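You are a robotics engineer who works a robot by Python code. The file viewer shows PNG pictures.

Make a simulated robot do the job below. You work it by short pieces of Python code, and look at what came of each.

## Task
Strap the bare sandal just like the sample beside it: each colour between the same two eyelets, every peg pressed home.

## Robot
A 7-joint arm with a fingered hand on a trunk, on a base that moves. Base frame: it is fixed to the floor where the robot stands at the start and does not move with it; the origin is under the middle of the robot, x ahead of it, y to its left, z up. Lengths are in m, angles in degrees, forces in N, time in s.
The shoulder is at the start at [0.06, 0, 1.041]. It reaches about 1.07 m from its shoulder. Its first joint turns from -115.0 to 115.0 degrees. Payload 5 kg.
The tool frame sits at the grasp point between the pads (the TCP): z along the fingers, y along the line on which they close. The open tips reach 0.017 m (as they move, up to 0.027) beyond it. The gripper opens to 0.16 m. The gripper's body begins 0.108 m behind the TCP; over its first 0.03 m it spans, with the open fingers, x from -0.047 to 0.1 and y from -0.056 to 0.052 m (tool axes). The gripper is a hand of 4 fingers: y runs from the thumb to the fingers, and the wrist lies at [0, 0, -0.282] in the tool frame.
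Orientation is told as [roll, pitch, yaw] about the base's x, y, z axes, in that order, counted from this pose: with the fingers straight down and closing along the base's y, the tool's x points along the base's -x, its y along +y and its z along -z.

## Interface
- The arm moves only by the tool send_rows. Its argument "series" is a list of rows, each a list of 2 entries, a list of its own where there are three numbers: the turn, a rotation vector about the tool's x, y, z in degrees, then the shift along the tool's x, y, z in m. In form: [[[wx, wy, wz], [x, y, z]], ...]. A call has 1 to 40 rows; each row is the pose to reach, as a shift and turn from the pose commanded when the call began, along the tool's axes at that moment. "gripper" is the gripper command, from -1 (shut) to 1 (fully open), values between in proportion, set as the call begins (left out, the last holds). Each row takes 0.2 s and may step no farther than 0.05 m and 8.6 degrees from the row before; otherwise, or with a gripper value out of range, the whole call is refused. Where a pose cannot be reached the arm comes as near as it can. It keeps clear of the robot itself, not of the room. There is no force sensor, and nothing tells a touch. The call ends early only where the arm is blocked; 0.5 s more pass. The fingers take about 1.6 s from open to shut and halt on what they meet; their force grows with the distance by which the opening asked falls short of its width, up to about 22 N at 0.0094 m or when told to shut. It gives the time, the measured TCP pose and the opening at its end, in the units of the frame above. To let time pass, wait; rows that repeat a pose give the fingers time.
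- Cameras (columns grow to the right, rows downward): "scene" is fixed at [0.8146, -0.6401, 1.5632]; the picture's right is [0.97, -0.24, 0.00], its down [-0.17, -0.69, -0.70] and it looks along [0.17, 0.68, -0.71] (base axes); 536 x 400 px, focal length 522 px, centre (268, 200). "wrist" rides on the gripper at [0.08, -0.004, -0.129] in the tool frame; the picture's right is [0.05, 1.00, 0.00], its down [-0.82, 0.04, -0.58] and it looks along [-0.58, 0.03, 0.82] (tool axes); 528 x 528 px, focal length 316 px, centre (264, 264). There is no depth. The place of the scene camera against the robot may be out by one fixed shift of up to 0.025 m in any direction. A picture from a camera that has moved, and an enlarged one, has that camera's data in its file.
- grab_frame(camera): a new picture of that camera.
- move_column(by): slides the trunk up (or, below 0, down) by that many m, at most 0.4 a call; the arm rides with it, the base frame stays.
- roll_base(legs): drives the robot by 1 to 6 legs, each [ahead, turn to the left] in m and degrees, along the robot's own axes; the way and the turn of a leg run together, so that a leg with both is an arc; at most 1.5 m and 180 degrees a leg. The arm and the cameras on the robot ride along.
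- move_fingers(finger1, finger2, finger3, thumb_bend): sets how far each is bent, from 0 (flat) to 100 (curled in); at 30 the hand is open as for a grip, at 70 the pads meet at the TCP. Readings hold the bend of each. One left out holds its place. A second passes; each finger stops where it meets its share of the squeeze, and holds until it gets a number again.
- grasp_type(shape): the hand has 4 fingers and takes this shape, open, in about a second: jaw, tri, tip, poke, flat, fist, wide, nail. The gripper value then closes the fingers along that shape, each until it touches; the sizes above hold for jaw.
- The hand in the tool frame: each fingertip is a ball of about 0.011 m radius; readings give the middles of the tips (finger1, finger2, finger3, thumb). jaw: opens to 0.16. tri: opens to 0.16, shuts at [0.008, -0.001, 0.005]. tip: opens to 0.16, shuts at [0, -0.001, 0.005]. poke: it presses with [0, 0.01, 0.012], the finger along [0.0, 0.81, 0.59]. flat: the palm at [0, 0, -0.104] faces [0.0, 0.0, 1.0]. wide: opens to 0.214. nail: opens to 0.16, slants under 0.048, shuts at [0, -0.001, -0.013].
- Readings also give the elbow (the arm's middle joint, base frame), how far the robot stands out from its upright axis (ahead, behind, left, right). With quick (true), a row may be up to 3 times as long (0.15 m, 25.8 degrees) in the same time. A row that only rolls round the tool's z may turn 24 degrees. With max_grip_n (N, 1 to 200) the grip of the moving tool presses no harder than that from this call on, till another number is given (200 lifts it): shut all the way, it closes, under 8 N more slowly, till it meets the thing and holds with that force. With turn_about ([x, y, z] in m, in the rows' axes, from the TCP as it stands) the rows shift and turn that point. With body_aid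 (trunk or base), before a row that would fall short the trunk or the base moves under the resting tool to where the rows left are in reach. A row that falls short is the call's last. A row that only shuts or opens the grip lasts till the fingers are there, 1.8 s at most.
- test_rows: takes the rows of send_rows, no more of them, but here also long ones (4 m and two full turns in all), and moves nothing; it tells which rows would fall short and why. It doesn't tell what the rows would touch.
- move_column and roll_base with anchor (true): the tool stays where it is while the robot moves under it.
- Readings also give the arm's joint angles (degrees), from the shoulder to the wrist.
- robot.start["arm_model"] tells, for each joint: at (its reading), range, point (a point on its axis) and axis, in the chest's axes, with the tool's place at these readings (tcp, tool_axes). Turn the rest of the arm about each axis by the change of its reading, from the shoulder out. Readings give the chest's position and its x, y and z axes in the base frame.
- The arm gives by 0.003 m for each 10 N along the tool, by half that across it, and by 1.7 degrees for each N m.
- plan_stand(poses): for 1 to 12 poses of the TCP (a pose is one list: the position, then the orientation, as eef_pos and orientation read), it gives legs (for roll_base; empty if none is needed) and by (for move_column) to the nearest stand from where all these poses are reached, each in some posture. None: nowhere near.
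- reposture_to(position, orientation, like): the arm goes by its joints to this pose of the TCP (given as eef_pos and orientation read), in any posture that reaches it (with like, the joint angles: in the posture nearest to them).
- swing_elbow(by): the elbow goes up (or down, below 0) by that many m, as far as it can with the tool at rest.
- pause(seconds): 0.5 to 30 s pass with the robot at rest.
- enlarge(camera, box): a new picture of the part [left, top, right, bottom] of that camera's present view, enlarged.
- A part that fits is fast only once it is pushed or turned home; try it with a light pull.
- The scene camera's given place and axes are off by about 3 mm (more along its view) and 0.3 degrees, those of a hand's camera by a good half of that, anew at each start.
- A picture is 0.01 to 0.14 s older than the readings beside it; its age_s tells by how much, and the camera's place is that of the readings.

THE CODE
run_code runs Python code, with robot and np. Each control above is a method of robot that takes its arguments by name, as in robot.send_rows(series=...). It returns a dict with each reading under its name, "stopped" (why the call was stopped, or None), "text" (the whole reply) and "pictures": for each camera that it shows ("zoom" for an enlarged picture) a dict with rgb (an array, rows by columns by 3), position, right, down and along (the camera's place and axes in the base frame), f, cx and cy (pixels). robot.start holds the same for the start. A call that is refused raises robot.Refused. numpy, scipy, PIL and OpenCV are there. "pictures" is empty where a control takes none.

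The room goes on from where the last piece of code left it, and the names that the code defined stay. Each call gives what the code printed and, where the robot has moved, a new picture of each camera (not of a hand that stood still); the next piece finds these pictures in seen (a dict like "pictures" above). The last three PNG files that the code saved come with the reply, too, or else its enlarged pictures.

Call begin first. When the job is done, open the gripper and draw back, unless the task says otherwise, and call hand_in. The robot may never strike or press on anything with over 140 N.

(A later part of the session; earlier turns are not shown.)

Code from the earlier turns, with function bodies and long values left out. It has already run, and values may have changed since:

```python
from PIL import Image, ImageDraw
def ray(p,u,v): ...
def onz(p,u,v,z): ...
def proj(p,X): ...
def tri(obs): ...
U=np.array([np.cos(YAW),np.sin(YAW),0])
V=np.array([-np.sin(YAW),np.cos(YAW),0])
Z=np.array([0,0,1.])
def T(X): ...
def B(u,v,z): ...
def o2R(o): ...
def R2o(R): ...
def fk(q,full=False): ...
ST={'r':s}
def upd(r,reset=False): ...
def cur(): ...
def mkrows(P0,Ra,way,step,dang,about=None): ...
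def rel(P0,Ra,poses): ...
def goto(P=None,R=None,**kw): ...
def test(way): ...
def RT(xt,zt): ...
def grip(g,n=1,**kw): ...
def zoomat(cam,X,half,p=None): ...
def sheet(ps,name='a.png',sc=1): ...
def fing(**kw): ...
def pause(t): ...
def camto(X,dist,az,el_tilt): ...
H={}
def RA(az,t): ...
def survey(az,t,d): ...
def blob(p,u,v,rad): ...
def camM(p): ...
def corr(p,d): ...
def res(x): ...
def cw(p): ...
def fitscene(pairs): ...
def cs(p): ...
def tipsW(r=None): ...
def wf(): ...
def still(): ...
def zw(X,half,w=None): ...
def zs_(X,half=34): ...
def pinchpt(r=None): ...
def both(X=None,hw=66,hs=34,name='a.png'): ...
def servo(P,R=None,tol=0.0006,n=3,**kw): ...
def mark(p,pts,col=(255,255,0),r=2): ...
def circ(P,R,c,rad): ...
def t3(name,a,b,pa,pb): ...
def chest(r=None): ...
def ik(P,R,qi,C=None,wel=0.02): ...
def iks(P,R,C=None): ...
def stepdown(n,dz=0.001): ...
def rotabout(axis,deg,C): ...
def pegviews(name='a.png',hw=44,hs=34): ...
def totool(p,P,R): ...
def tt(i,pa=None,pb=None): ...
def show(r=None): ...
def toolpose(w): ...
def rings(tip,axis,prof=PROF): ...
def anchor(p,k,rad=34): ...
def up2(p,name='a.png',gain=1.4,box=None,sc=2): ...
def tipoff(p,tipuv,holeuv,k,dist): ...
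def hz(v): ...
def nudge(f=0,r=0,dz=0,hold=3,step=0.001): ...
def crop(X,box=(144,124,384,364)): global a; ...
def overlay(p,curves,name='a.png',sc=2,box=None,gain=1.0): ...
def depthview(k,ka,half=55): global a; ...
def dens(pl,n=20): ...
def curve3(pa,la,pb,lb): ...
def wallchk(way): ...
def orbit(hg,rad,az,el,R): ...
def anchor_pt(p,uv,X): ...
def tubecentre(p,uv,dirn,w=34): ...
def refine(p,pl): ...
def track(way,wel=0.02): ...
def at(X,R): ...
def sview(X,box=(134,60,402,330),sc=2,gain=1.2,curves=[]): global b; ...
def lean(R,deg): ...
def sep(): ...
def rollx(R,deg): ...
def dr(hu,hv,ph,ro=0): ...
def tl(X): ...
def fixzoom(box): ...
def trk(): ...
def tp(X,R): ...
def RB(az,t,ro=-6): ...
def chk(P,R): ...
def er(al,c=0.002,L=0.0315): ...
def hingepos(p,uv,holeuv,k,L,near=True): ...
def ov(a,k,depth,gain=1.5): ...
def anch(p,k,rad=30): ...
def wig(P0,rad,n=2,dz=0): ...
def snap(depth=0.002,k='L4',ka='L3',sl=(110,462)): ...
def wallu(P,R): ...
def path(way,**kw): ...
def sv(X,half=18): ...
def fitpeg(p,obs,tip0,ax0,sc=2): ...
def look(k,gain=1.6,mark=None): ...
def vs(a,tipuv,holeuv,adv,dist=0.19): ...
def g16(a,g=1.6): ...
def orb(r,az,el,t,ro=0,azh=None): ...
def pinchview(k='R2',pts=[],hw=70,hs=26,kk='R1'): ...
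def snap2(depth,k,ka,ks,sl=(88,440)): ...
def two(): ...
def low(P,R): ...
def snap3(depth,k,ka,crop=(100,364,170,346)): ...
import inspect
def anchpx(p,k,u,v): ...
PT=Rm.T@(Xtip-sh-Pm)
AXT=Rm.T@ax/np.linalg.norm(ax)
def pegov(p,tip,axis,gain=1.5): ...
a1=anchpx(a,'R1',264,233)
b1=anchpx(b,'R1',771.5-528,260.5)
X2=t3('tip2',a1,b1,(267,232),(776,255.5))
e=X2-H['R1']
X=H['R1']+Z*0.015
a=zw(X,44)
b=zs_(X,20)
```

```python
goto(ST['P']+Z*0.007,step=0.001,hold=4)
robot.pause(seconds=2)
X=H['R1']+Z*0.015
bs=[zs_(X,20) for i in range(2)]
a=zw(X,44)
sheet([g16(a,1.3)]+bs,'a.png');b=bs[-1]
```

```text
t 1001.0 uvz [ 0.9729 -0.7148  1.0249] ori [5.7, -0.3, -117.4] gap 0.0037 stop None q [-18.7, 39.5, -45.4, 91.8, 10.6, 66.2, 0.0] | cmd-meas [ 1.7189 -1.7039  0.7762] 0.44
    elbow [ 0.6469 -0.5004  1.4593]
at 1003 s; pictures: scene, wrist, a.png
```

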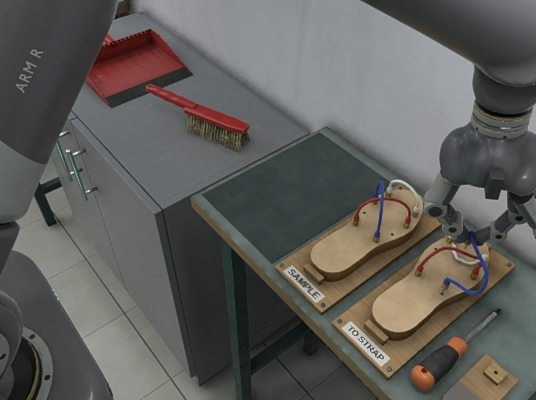

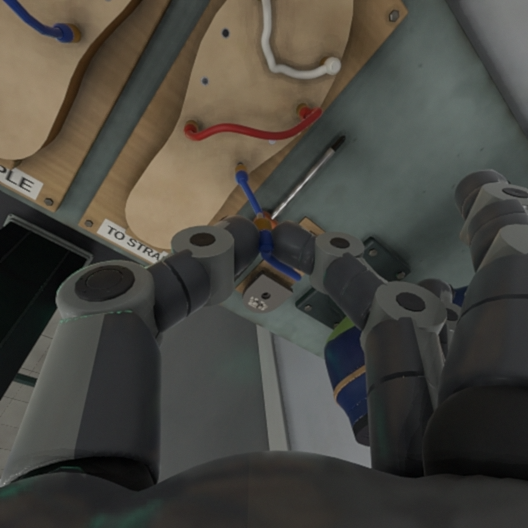

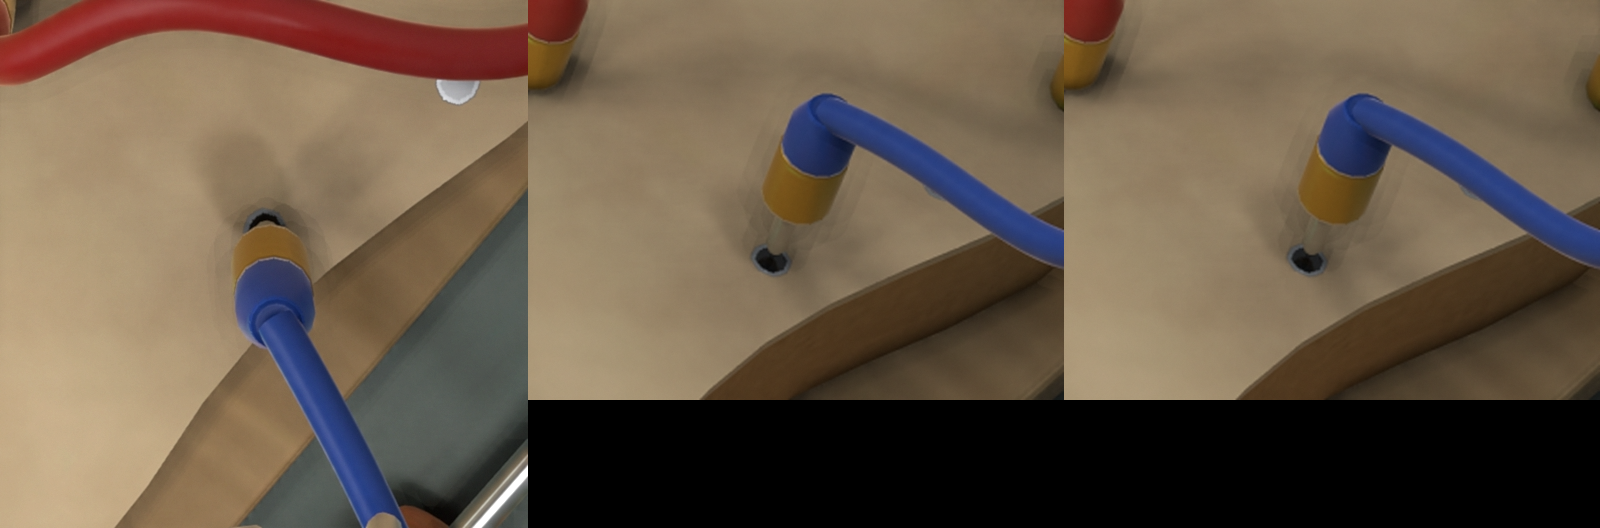

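```python
a1=anchpx(a,'R1',264,226);b1=anchpx(b,'R1',771.5-528,260.5)
X2=t3('tip2',a1,b1,(266,227),(776,250))
e=X2-H['R1'];print('tip-hole',T(e)*1000)
ims=[];ims2=[]
def st2(d):
    goto(ST['P']+d,step=0.0005,hold=3,quiet=True);print(T(cur()[0]))
    X=H['R1']+Z*0.012
    a=zw(X,44);b=zs_(X,20);ims.append(g16(a,1.3)[130:400,164:364]);ims2.append(b['rgb'][60:330,150:350]);return a,b
for i in range(3): a,b=st2(-Z*0.001-(U*0.0003 if i==0 else 0))
Image.fromarray(np.vstack([np.hstack(ims),np.hstack(ims2)])).resize((len(ims)*400,1080),Image.LANCZOS).save('a.png')
```

```text
shift [-0.4  0.8  0. ]
shift [0.1 0.1 0. ]
tip2 [ 0.9676 -0.7128  0.891 ] [0.0023 0.0023]
tip-hole [0.5535 0.1896 2.0931]
[ 0.9735 -0.7141  1.0237]
[ 0.9741 -0.7153  1.0242]
[ 0.9729 -0.7159  1.0213]
at 1008 s; pictures: scene, wrist, a.png
```

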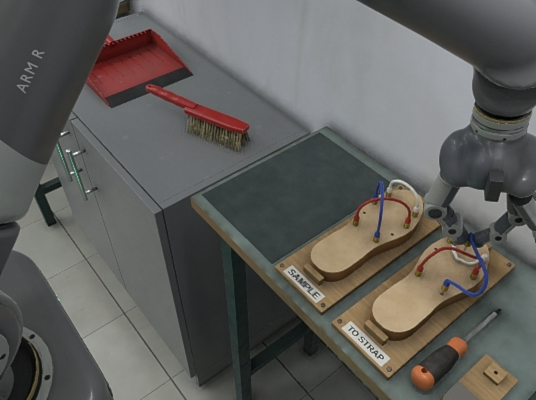

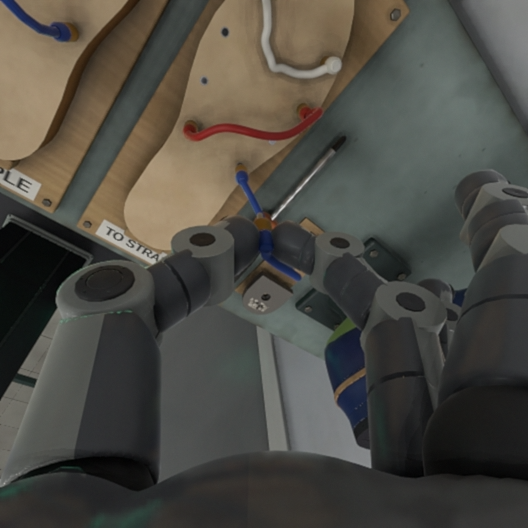

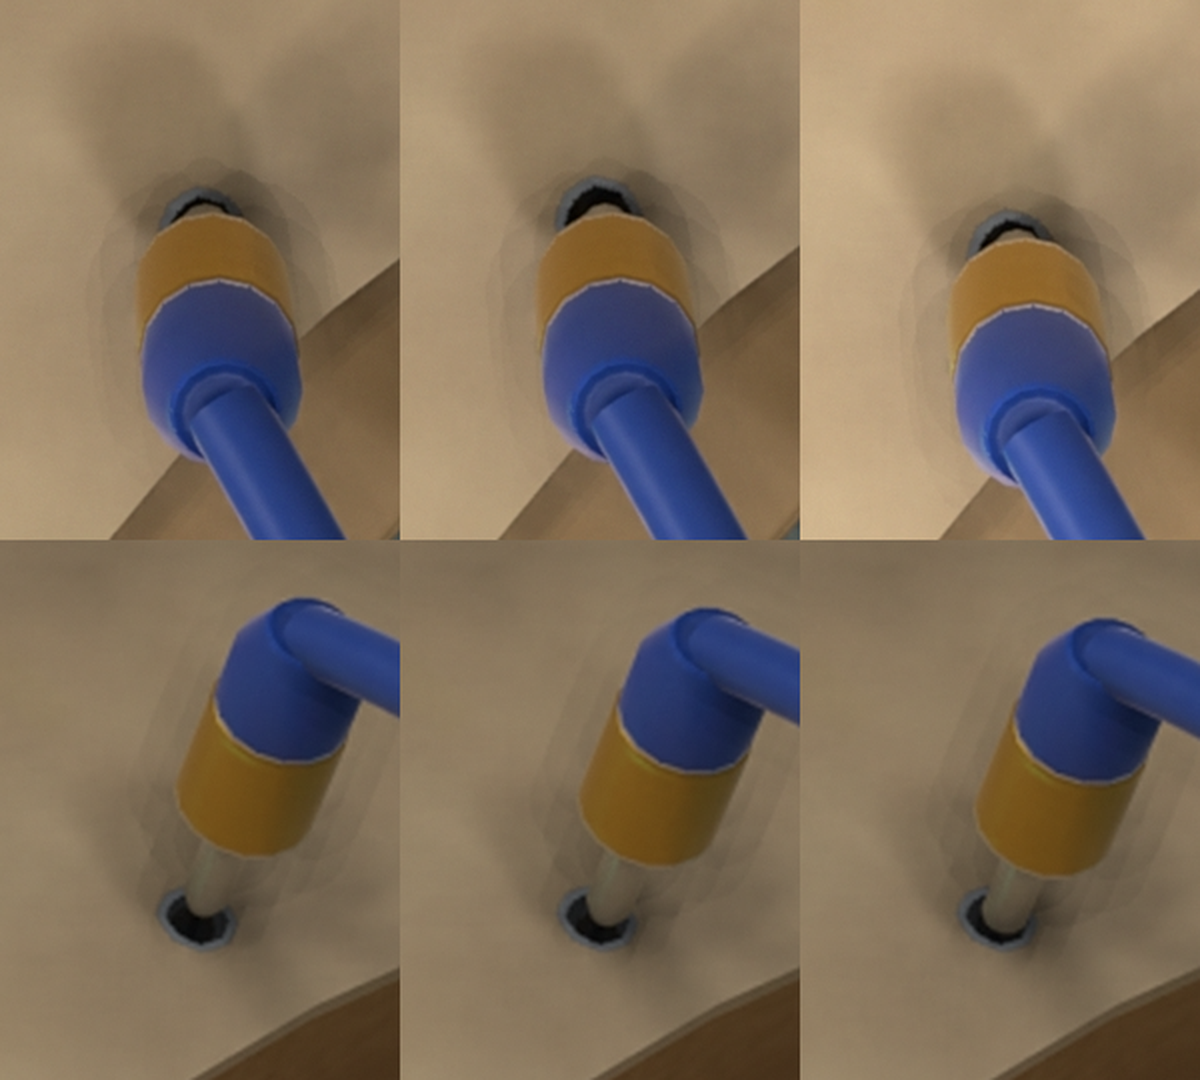

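```python
ims=[];ims2=[]
for i in range(3): a,b=st2(-Z*0.001-(U*0.0005-V*0.0003 if i==0 else 0))
Image.fromarray(np.vstack([np.hstack(ims),np.hstack(ims2)])).resize((len(ims)*400,1080),Image.LANCZOS).save('a.png')
```

```text
[ 0.9727 -0.7155  1.0229]
[ 0.973  -0.7152  1.019 ]
[ 0.973  -0.7152  1.019 ]
at 1013 s; pictures: scene, wrist, a.png
```

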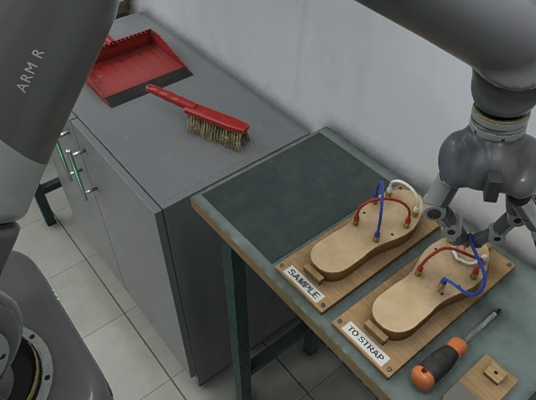

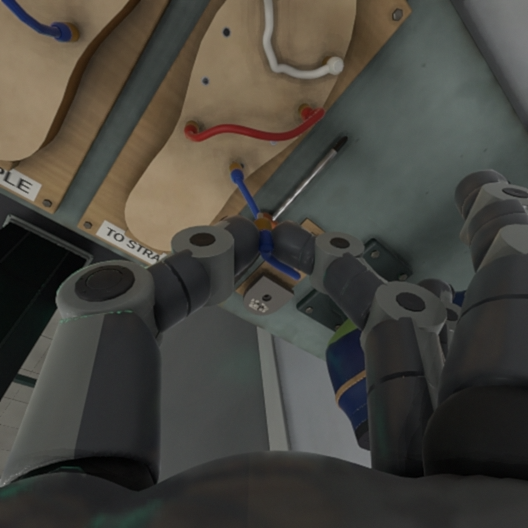

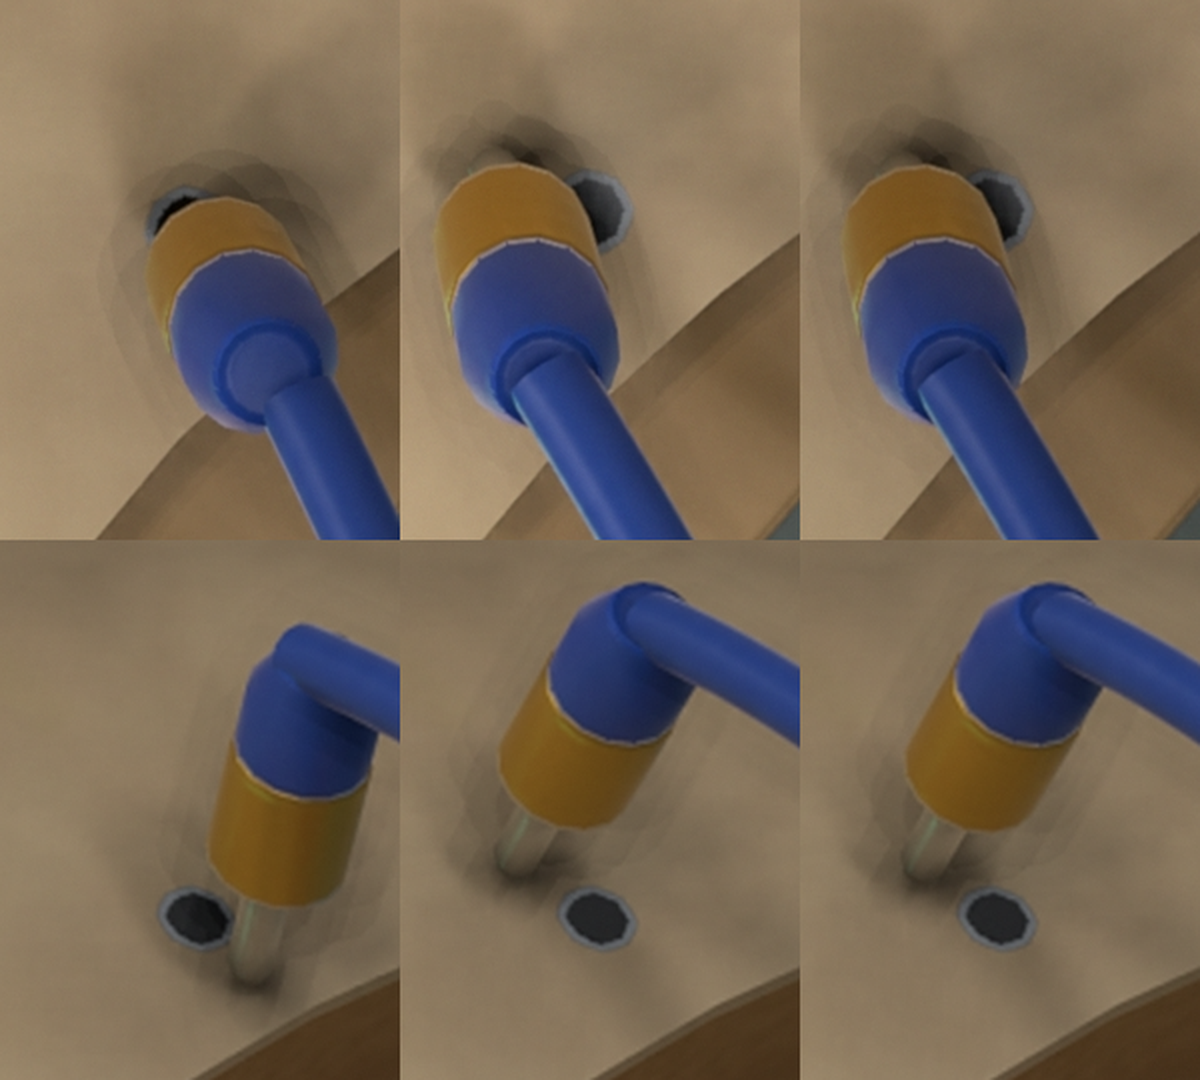

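```python
RL3=RB(31,0,-6)
print('axis',T(RL3@AXT))
PL3=H['L3']-RL3@PT
for dz in (0.0,-0.0128):
    chk(PL3+Z*dz,RL3);print(wallu(PL3+Z*dz,RL3))
test([(B(1.0,-0.685,1.01),RL3),(PL3+Z*0.03,RL3),(PL3-Z*0.022,RL3)])
track([(B(1.0,-0.685,1.01),RL3),(PL3+Z*0.03,RL3),(PL3-Z*0.022,RL3)])
```

```text
axis [0.0162 0.0085 0.9998]
pinch [ 1.0299 -0.649   0.9216] f1 [ 1.1046 -0.7147  0.9279] f3 [ 1.0529 -0.7458  0.9265] cam [ 1.12   -0.6049  1.0311] [ 1.1183 -0.602   1.063 ] thumb [ 0.9824 -0.57    0.9572] dR4 0.075
1.1308045767275512
pinch [ 1.0299 -0.649   0.9088] f1 [ 1.1046 -0.7147  0.9151] f3 [ 1.0529 -0.7458  0.9137] cam [ 1.12   -0.6049  1.0183] [ 1.1183 -0.602   1.0502] thumb [ 0.9824 -0.57    0.9444] dR4 0.074
1.1308045767275512
every row is in reach
fingertips at the last pose, as now bent (base frame): [[1.3, -0.192, 0.905], [1.216, -0.171, 0.895], [1.266, -0.242, 0.904], [1.194, -0.155, 0.894]]
Traceback (most recent call last):
  File "code83", line 6, in track
    q,e=ik(P,R,q,wel=wel);z=T(R[:,2]);print(np.degrees(np.arccos(-z[2])).round(0),np.degrees(np.arctan2(T(R[:,0])[1],T(R[:,0])[0])).round(0),q,e)
        ~~^^^^^^^^^^^^^^^
  File "code26", line 13, in ik
    so=least_squares(f,np.clip(qi,QR[:,0]+1,QR[:,1]-1),bounds=(QR[:,0],QR[:,1]))
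  File "code26", line 10, in f
    p,Rq,ps,axs=fk(q,True)
                ~~^^^^^^^^
  File "code3", line 17, in fk
    ps.append(R@PT[i]+t);axs.append(R@AX[i])
              ~^~~~~~
ValueError: matmul: Input operand 1 does not have enough dimensions (has 0, gufunc core with signature (n?,k),(k,m?)->(n?,m?) requires 1)
at 1013 s; pictures: scene, wrist
```

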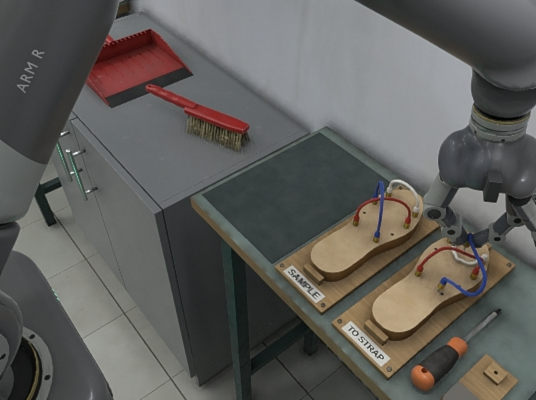

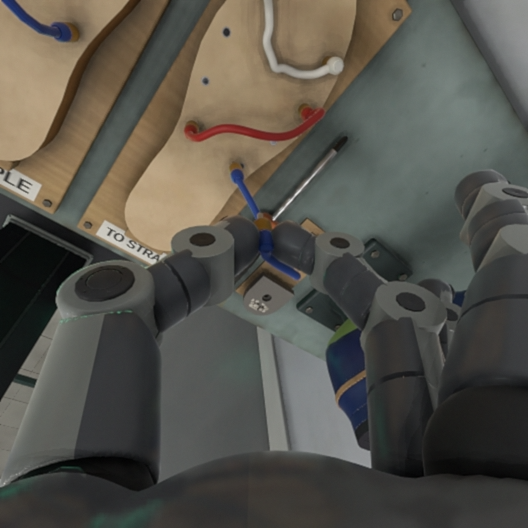

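```python
PEGT=PT.copy()
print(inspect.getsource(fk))
am=robot.start['arm_model'];print(type(am), am if not isinstance(am,dict) else list(am.keys()))
```

```text
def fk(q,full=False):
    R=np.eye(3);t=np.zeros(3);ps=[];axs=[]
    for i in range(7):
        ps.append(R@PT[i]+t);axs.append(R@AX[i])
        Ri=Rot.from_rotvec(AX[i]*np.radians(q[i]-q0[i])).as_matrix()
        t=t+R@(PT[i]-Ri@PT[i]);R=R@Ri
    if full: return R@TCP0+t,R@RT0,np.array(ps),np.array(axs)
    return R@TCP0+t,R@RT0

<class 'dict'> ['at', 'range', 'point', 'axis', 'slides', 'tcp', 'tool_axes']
at 1013 s; pictures: none, as the robot has not moved
```

```python
PT=np.array(am['point'])
C=B(0.970,-0.713,0.0);d=hz(PL3-C);D=np.linalg.norm((PL3-C)[:2])
def arcp(h,z): X=C+d*h;X[2]=z;return X
bs=[]
for h,z,az in [(0.018,1.015,36),(0.036,1.008,34),(0.054,0.996,32)]:
    goto(arcp(h,z),RB(az,0,-6),step=0.003,hold=2)
    bs.append(zs_(B(0.985,-0.70,0.94),56))
sheet(bs,'a.png')
```

```text
t 1015.3 uvz [ 0.9809 -0.6992  1.015 ] ori [5.6, 0.2, -119.6] gap 0.0037 stop None q [-19.9, 40.8, -45.1, 91.4, 11.9, 65.8, 3.3] | cmd-meas [ 1.445  -0.6492  0.    ] 0.46
    elbow [ 0.6534 -0.494   1.4556]
t 1017.2 uvz [ 0.9951 -0.6853  1.0066] ori [6.1, 0.0, -121.6] gap 0.0037 stop None q [-21.7, 43.2, -46.3, 89.5, 13.1, 66.3, 6.2] | cmd-meas [-0.518  -1.4487  1.4   ] 0.14
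    elbow [ 0.6596 -0.4836  1.4402]
t 1019.9 uvz [ 1.0066 -0.6731  0.9958] ori [6.0, -0.1, -123.6] gap 0.0037 stop None q [-22.2, 45.7, -46.0, 87.2, 13.9, 66.9, 9.5] | cmd-meas [ 0.3182 -0.4468  0.2   ] 0.14
    elbow [ 0.6724 -0.4742  1.4305]
at 1020 s; pictures: scene, wrist, a.png
```

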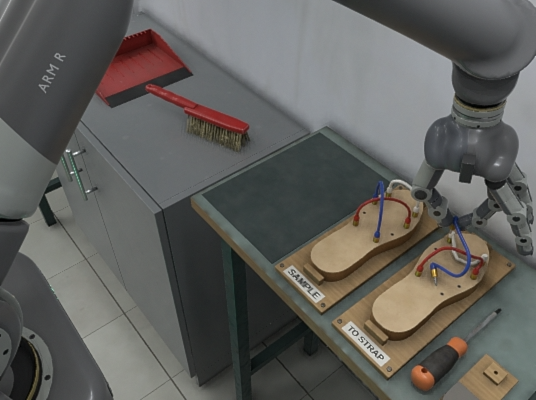

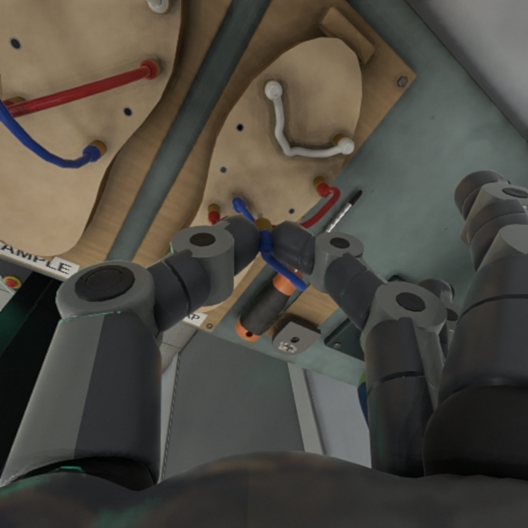

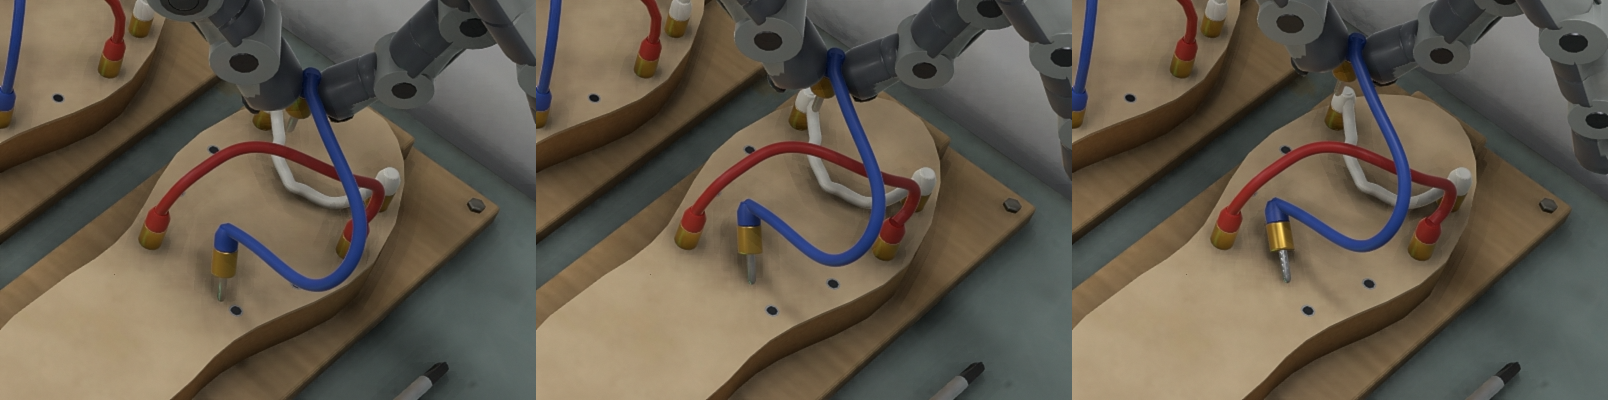

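```python
bs=[]
for h,z,az in [(0.066,0.982,31),(0.076,0.966,31),(0.083,0.950,31)]:
    goto(arcp(h,z),RB(az,0,-6),step=0.003,hold=2)
    bs.append(zs_(B(0.985,-0.70,0.93),56))
sheet(bs,'a.png')
```

```text
t 1021.9 uvz [ 1.0153 -0.6649  0.9825] ori [6.0, 0.3, -124.6] gap 0.0037 stop None q [-22.2, 47.4, -45.3, 86.4, 15.4, 66.1, 11.2] | cmd-meas [-0.1783  0.0788 -0.5   ] 0.32
    elbow [ 0.6761 -0.4695  1.4223]
t 1024.3 uvz [ 1.022  -0.6576  0.9659] ori [6.0, 0.3, -124.6] gap 0.0037 stop None q [-22.0, 49.2, -44.4, 85.4, 16.6, 65.1, 12.0] | cmd-meas [-0.0628  0.1107  0.1   ] 0.32
    elbow [ 0.6845 -0.4686  1.4128]
t 1026.0 uvz [ 1.0276 -0.6526  0.9492] ori [6.0, 0.3, -124.6] gap 0.0037 stop None q [-21.7, 51.1, -43.4, 84.5, 17.8, 63.9, 12.8] | cmd-meas [-0.87   0.186  0.8  ] 0.32
    elbow [ 0.6925 -0.4674  1.3996]
at 1026 s; pictures: scene, wrist, a.png
```

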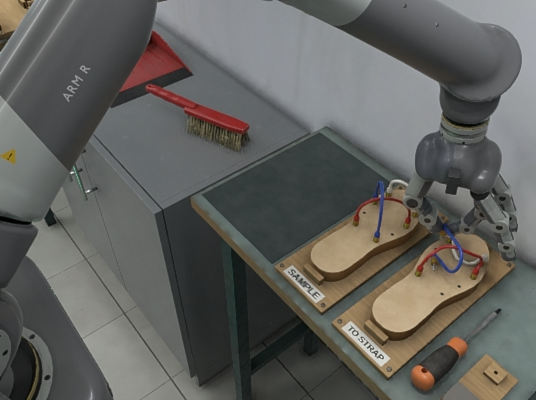

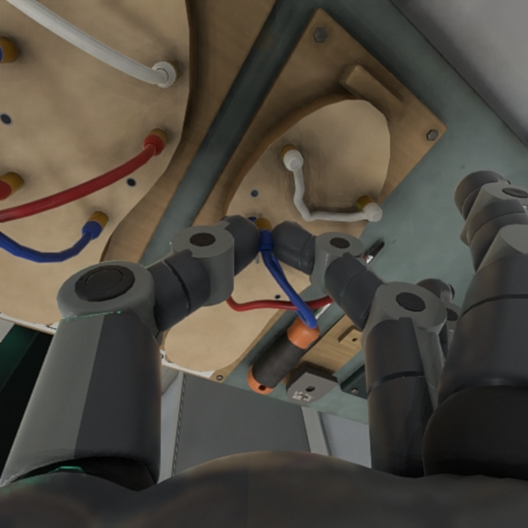

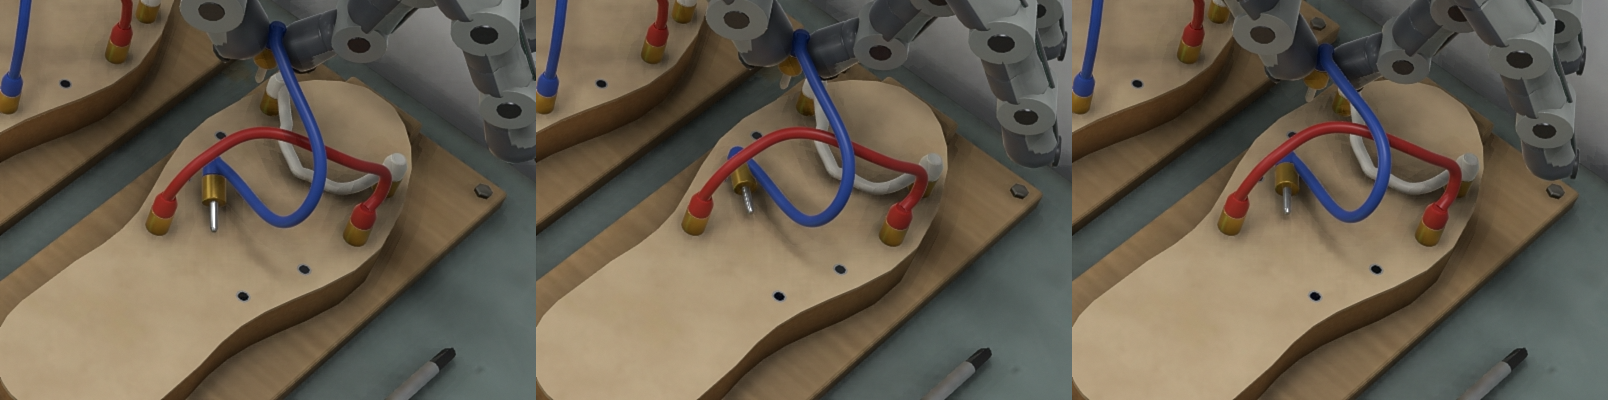

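```python
bs=[]
for dz in [0.016,0.005]:
    goto(PL3+Z*dz,RL3,step=0.002,hold=3)
    bs.append(zs_(B(1.0,-0.68,0.92),50))
a=zw(H['L3']+Z*0.01,44)
sheet(bs+[g16(a,1.5)],'a.png')
```

```text
t 1028.1 uvz [ 1.0281 -0.6476  0.9372] ori [6.0, 0.3, -124.6] gap 0.0037 stop None q [-21.7, 52.0, -42.9, 84.5, 18.6, 62.8, 13.3] | cmd-meas [ 1.7493 -1.4767  0.4336] 0.32
    elbow [ 0.6994 -0.4649  1.3948]
t 1030.0 uvz [ 1.0289 -0.6486  0.9258] ori [6.0, 0.3, -124.6] gap 0.0037 stop None q [-21.2, 53.0, -42.2, 84.6, 19.5, 61.6, 13.3] | cmd-meas [ 0.9971 -0.4746  0.8336] 0.32
    elbow [ 0.7025 -0.4658  1.3901]
at 1030 s; pictures: scene, wrist, a.png
```

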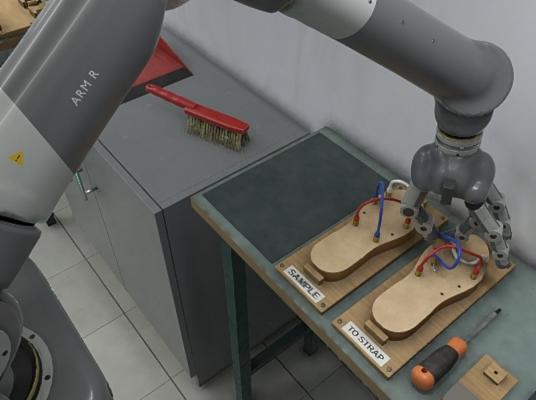

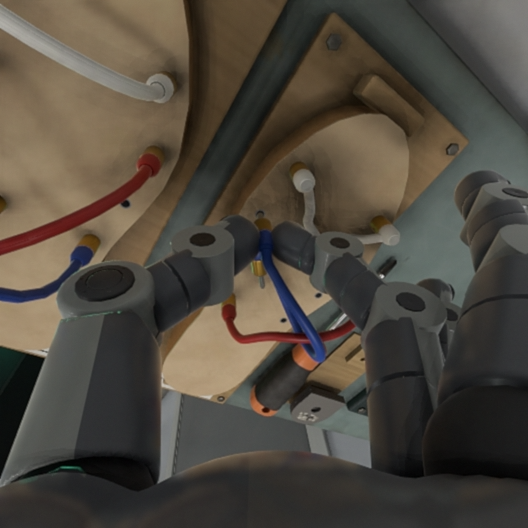

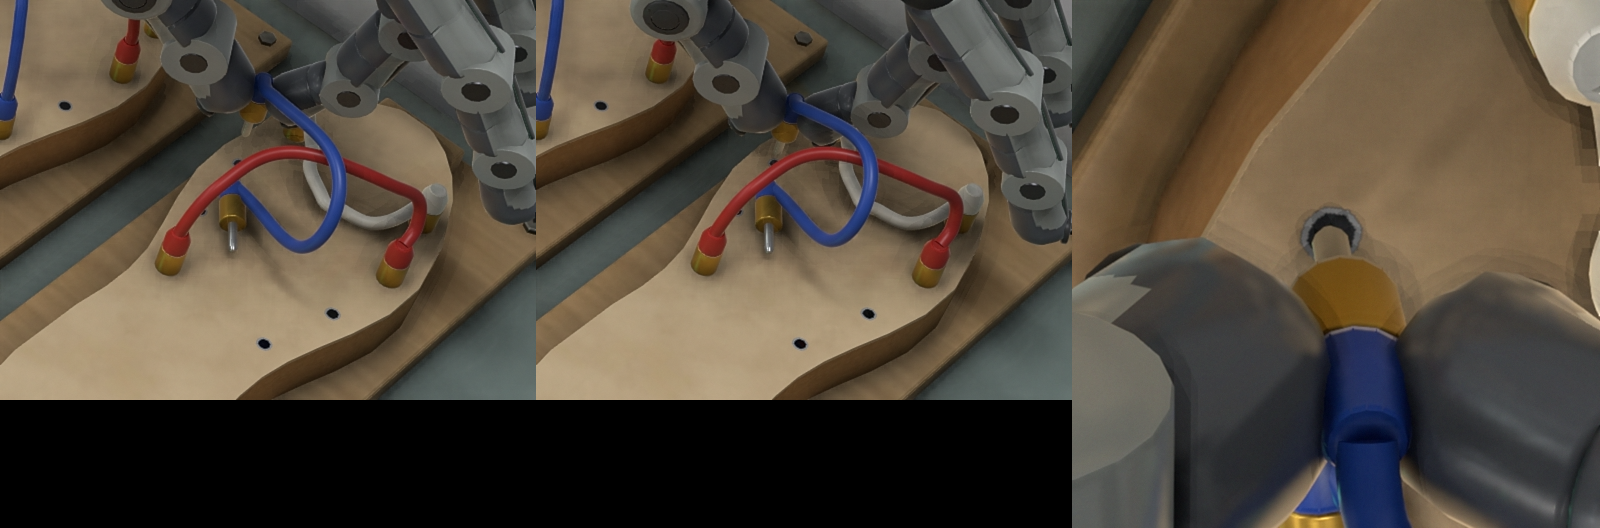

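```python
RL2=RB(42,0,-6);PL2=H['L2']-RL2@PEGT
chk(PL2-Z*0.007,RL2)
bs=[]
goto(PL3+Z*0.018,RL3,step=0.003,hold=1,quiet=True)
goto((PL3+PL2)/2+Z*0.022,RB(37,0,-6),step=0.002,dang=1,hold=2)
bs.append(zs_(B(0.99,-0.68,0.92),50))
goto(PL2+Z*0.022,RL2,step=0.002,dang=1,hold=2)
bs.append(zs_(B(0.99,-0.68,0.92),50))
goto(PL2+Z*0.007,RL2,step=0.002,dang=1,hold=2)
bs.append(zs_(B(0.99,-0.68,0.92),50))
sheet(bs,'a.png')
```

```text
pinch [ 0.9977 -0.6548  0.9147] f1 [ 1.0836 -0.705   0.9209] f3 [ 1.0388 -0.7454  0.9195] cam [ 1.0778 -0.5943  1.0242] [ 1.0756 -0.5918  1.056 ] thumb [ 0.936  -0.5863  0.9502] dR4 0.089
t 1033.7 uvz [ 1.0123 -0.6523  0.9437] ori [5.7, -0.1, -118.8] gap 0.0037 stop None q [-21.2, 49.0, -41.5, 87.9, 17.2, 60.9, 7.9] | cmd-meas [ 1.4782  0.4261 -0.0475] 0.44
    elbow [ 0.6851 -0.4733  1.4101]
t 1035.9 uvz [ 0.9973 -0.654   0.944 ] ori [5.8, -0.2, -113.7] gap 0.0037 stop None q [-21.7, 46.6, -41.2, 92.3, 18.1, 57.9, 2.3] | cmd-meas [ 0.4261 -0.8318 -0.3286] 0.35
    elbow [ 0.6743 -0.4739  1.4236]
t 1038.0 uvz [ 0.9979 -0.6534  0.9289] ori [5.7, -0.2, -113.8] gap 0.0037 stop None q [-21.1, 48.0, -40.3, 92.1, 19.3, 56.4, 2.5] | cmd-meas [-0.1372 -1.3443 -0.2286] 0.47
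    elbow [ 0.6792 -0.4745  1.4149]
at 1038 s; pictures: scene, wrist, a.png
```

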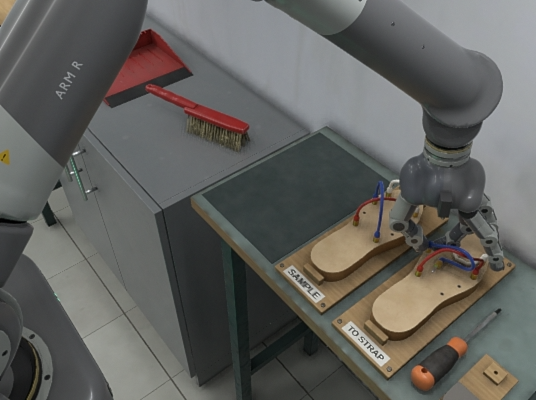

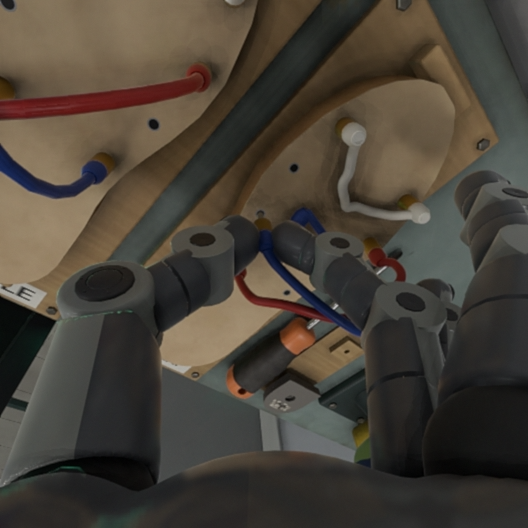

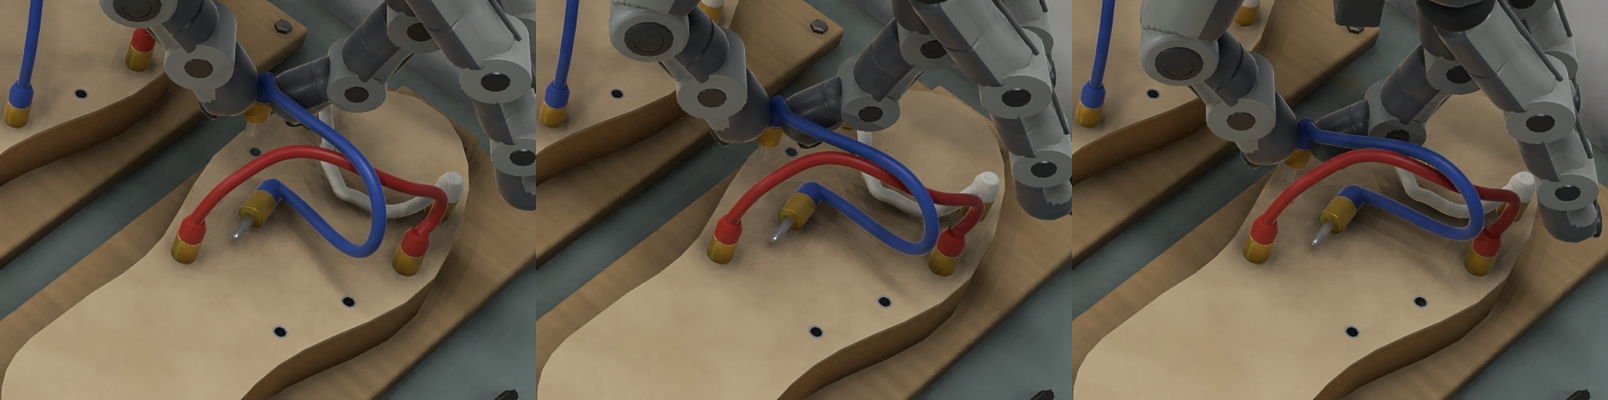

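```python
bs=[]
goto(PL2+Z*0.022,RL2,step=0.003,dang=1,hold=1,quiet=True)
goto((PL3+PL2)/2+Z*0.024,RB(37,0,-6),step=0.002,dang=1,hold=1,quiet=True)
goto(PL3+Z*0.018,RL3,step=0.002,dang=1,hold=2)
bs.append(zs_(B(0.99,-0.68,0.92),50))
goto(PL3+Z*0.004,RL3,step=0.002,hold=3)
bs.append(zs_(B(0.99,-0.68,0.92),50))
a=zw(H['L3']+Z*0.01,44)
sheet(bs+[g16(a,1.5)],'a.png')
```

```text
t 1043.9 uvz [ 1.0289 -0.6478  0.939 ] ori [6.0, 0.1, -124.4] gap 0.0037 stop None q [-21.7, 52.3, -43.0, 83.9, 18.4, 63.4, 13.2] | cmd-meas [ 0.9798 -1.2359  0.6336] 0.14
    elbow [ 0.6957 -0.4651  1.3895]
t 1046.0 uvz [ 1.0286 -0.6477  0.9257] ori [6.0, 0.1, -124.4] gap 0.0037 stop None q [-21.4, 53.2, -42.4, 84.3, 19.5, 61.9, 13.3] | cmd-meas [ 1.2528 -1.3604 -0.0664] 0.14
    elbow [ 0.7014 -0.4638  1.3858]
at 1047 s; pictures: scene, wrist, a.png
```

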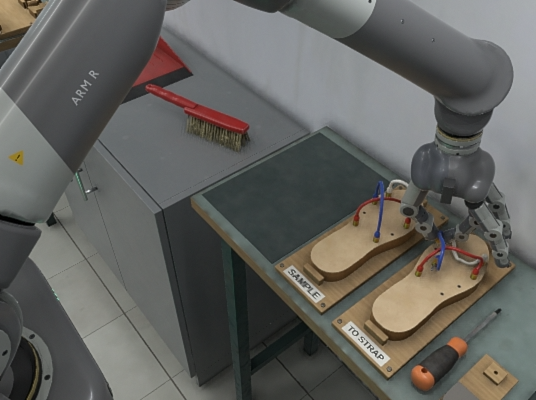

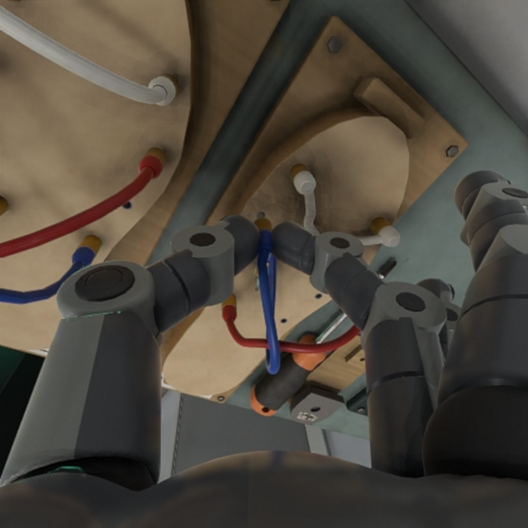

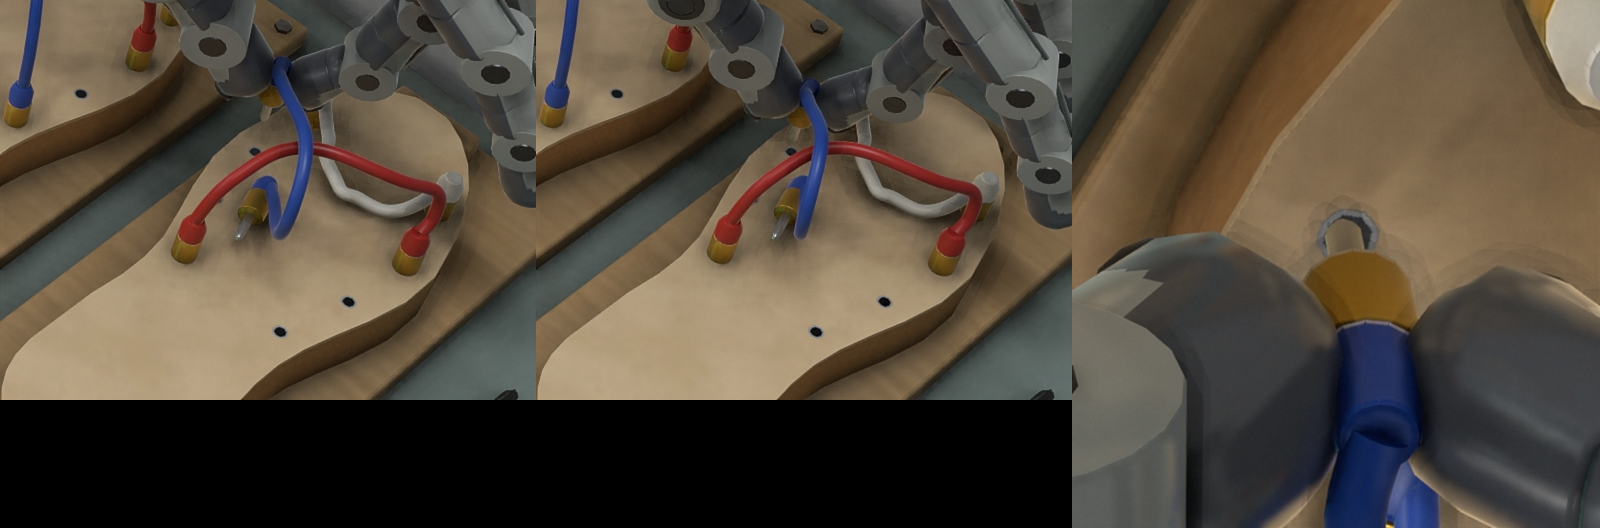

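```python
bs=[]
path([(arcp(0.083,0.950),RL3),(arcp(0.070,0.975),RL3),(arcp(0.054,0.990),RL3)],step=0.004,hold=1)
bs.append(zs_(B(0.975,-0.70,0.93),56))
for h,z in [(0.02,0.990),(-0.012,0.990)]:
    goto(arcp(h,z),RL3,step=0.003,hold=2)
    bs.append(zs_(B(0.975,-0.70,0.93),56))
sheet(bs,'a.png')
```

```text
t 1051.0 uvz [ 1.0047 -0.6726  0.9894] ori [6.0, 0.2, -124.4] gap 0.0037 stop None q [-22.3, 46.1, -46.1, 87.8, 15.2, 66.1, 9.8] | cmd-meas [ 2.1715 -0.9617  0.6   ] 0.22
    elbow [ 0.669  -0.4751  1.4286]
t 1054.5 uvz [ 0.984  -0.6982  0.9913] ori [6.0, 0.2, -124.4] gap 0.0037 stop None q [-20.9, 43.8, -46.3, 91.8, 15.3, 63.9, 7.3] | cmd-meas [-0.3753 -0.1543 -1.3   ] 0.22
    elbow [ 0.6635 -0.4861  1.4407]
t 1057.8 uvz [ 0.9606 -0.7208  0.9891] ori [6.0, 0.2, -124.3] gap 0.0037 stop None q [-19.5, 41.6, -46.5, 95.7, 15.6, 61.4, 4.9] | cmd-meas [ 1.239  -0.9188  0.9   ] 0.28
    elbow [ 0.657  -0.497   1.4496]
at 1058 s; pictures: scene, wrist, a.png
```

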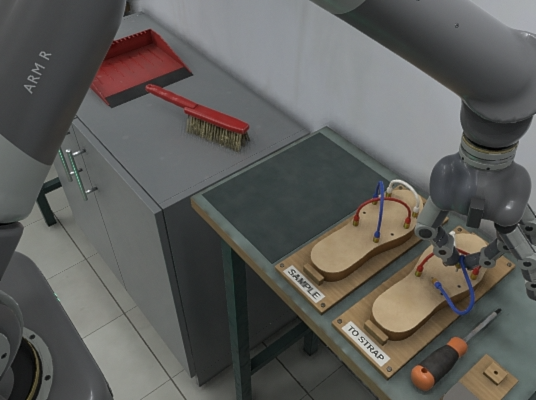

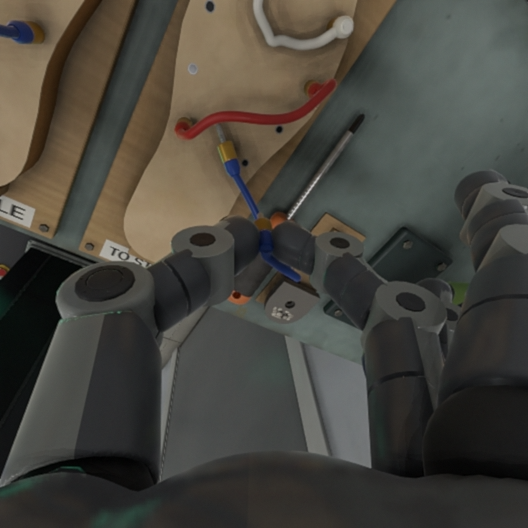

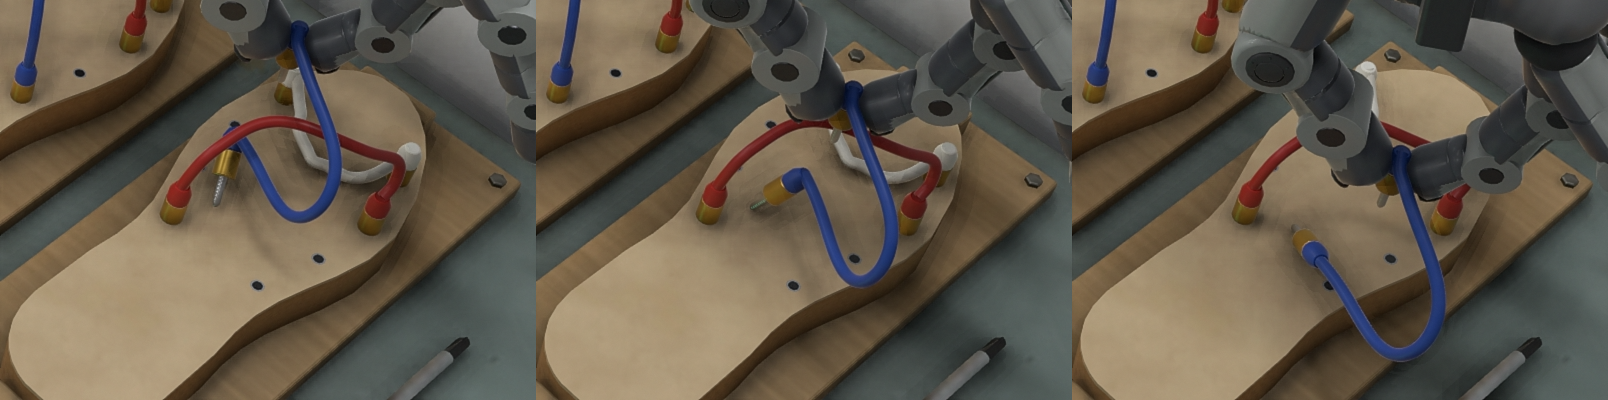

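```python
goto(ST['P']+U*(-0.012)+V*(-0.006),RB(22,0,-6),step=0.003,dang=2,hold=1,quiet=True)
goto(ST['P']-Z*0.015,RB(12,0,-6),step=0.003,dang=2,hold=3)
w=wf();X=B(0.99,-0.695,0.915)
a=zw(X,110,w);b=zs_(X,50)
sheet([g16(a,1.3),b],'a.png')
print([ (k,proj(a,H[k]).round(),proj(b,H[k]).round()) for k in ['R1','R2','L2','L3']])
```

```text
t 1061.2 uvz [ 0.9499 -0.7257  0.9759] ori [5.8, 0.1, -143.3] gap 0.0037 stop None q [-22.1, 45.0, -51.0, 96.3, 18.9, 63.1, 20.5] | cmd-meas [-0.0635 -2.0133 -0.9   ] 0.3
    elbow [ 0.6674 -0.4784  1.4348]
[('R1', array([315., 347.]), array([252., 300.])), ('R2', array([370., 232.]), array([320., 270.])), ('L2', array([108., 160.]), array([188., 167.])), ('L3', array([ 91., -14.]), array([228., 120.]))]
at 1061 s; pictures: scene, wrist, a.png
```

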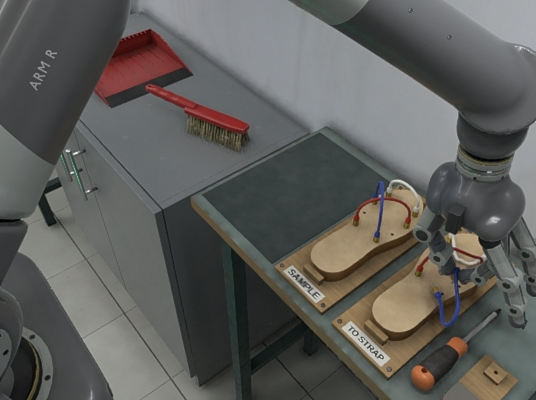

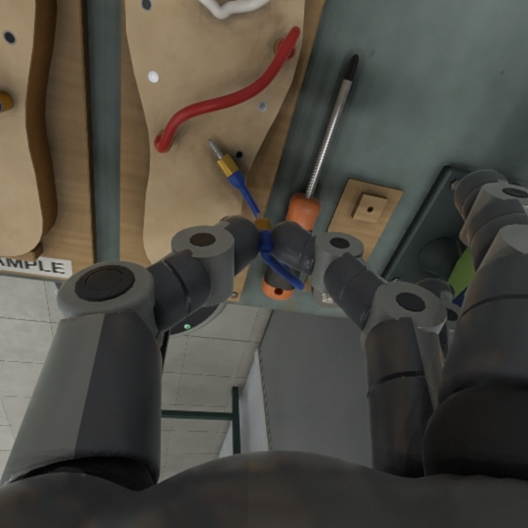

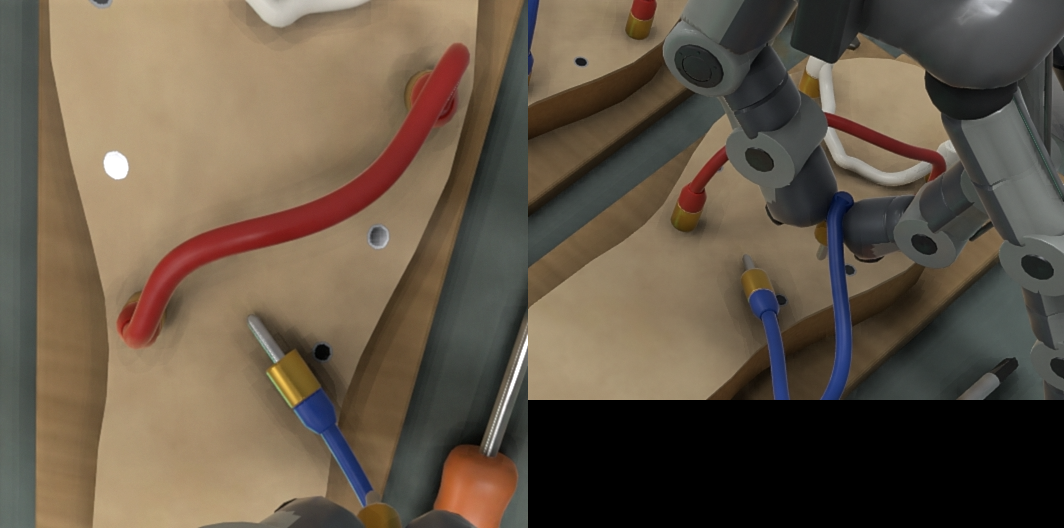

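```python
a1=anchpx(a,'R1',322,352);b1=anchpx(b,'R2',849-528,270)
X2=t3('tip2',a1,b1,(253,318),(747,259));Xh=t3('top2',a1,b1,(326,428),(767,312))
print(np.linalg.norm(Xh-X2), 'chord',np.linalg.norm(Xh-(pinchpt()+Z*0.004)))
# red: intersect wrist rays with candidate heights, project in scene
pts=[(150,310),(180,262),(230,238),(290,222),(350,196),(400,150),(435,92),(457,55)]
ims=[]
cur_=[[onz(a1,u,v,z) for (u,v) in pts] for z in (0.925,0.935,0.945)]
for c in cur_: print([T(x).round(3).tolist() for x in c])
sheet([overlay(b1,[c],name=None,sc=1) for c in cur_],'a.png')
```

```text
shift [0.8 2.2 0. ]
shift [-0.1  0.2  0. ]
tip2 [ 0.9717 -0.6927  0.8895] [0.0436 0.0436]
top2 [ 0.9499 -0.717   0.9011] [0.3819 0.3819]
0.034586662516954234 chord 0.07387827116510473
[[0.977, -0.67, 0.925], [0.989, -0.675, 0.925], [0.996, -0.685, 0.925], [1.002, -0.697, 0.925], [1.01, -0.708, 0.925], [1.021, -0.716, 0.925], [1.032, -0.72, 0.925], [1.039, -0.723, 0.925]]
[[0.98, -0.671, 0.935], [0.991, -0.676, 0.935], [0.998, -0.685, 0.935], [1.003, -0.696, 0.935], [1.011, -0.707, 0.935], [1.021, -0.715, 0.935], [1.032, -0.718, 0.935], [1.038, -0.721, 0.935]]
[[0.983, -0.672, 0.945], [0.993, -0.677, 0.945], [0.999, -0.686, 0.945], [1.005, -0.696, 0.945], [1.012, -0.706, 0.945], [1.021, -0.713, 0.945], [1.031, -0.717, 0.945], [1.037, -0.719, 0.945]]
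at 1061 s; pictures: a.png
```

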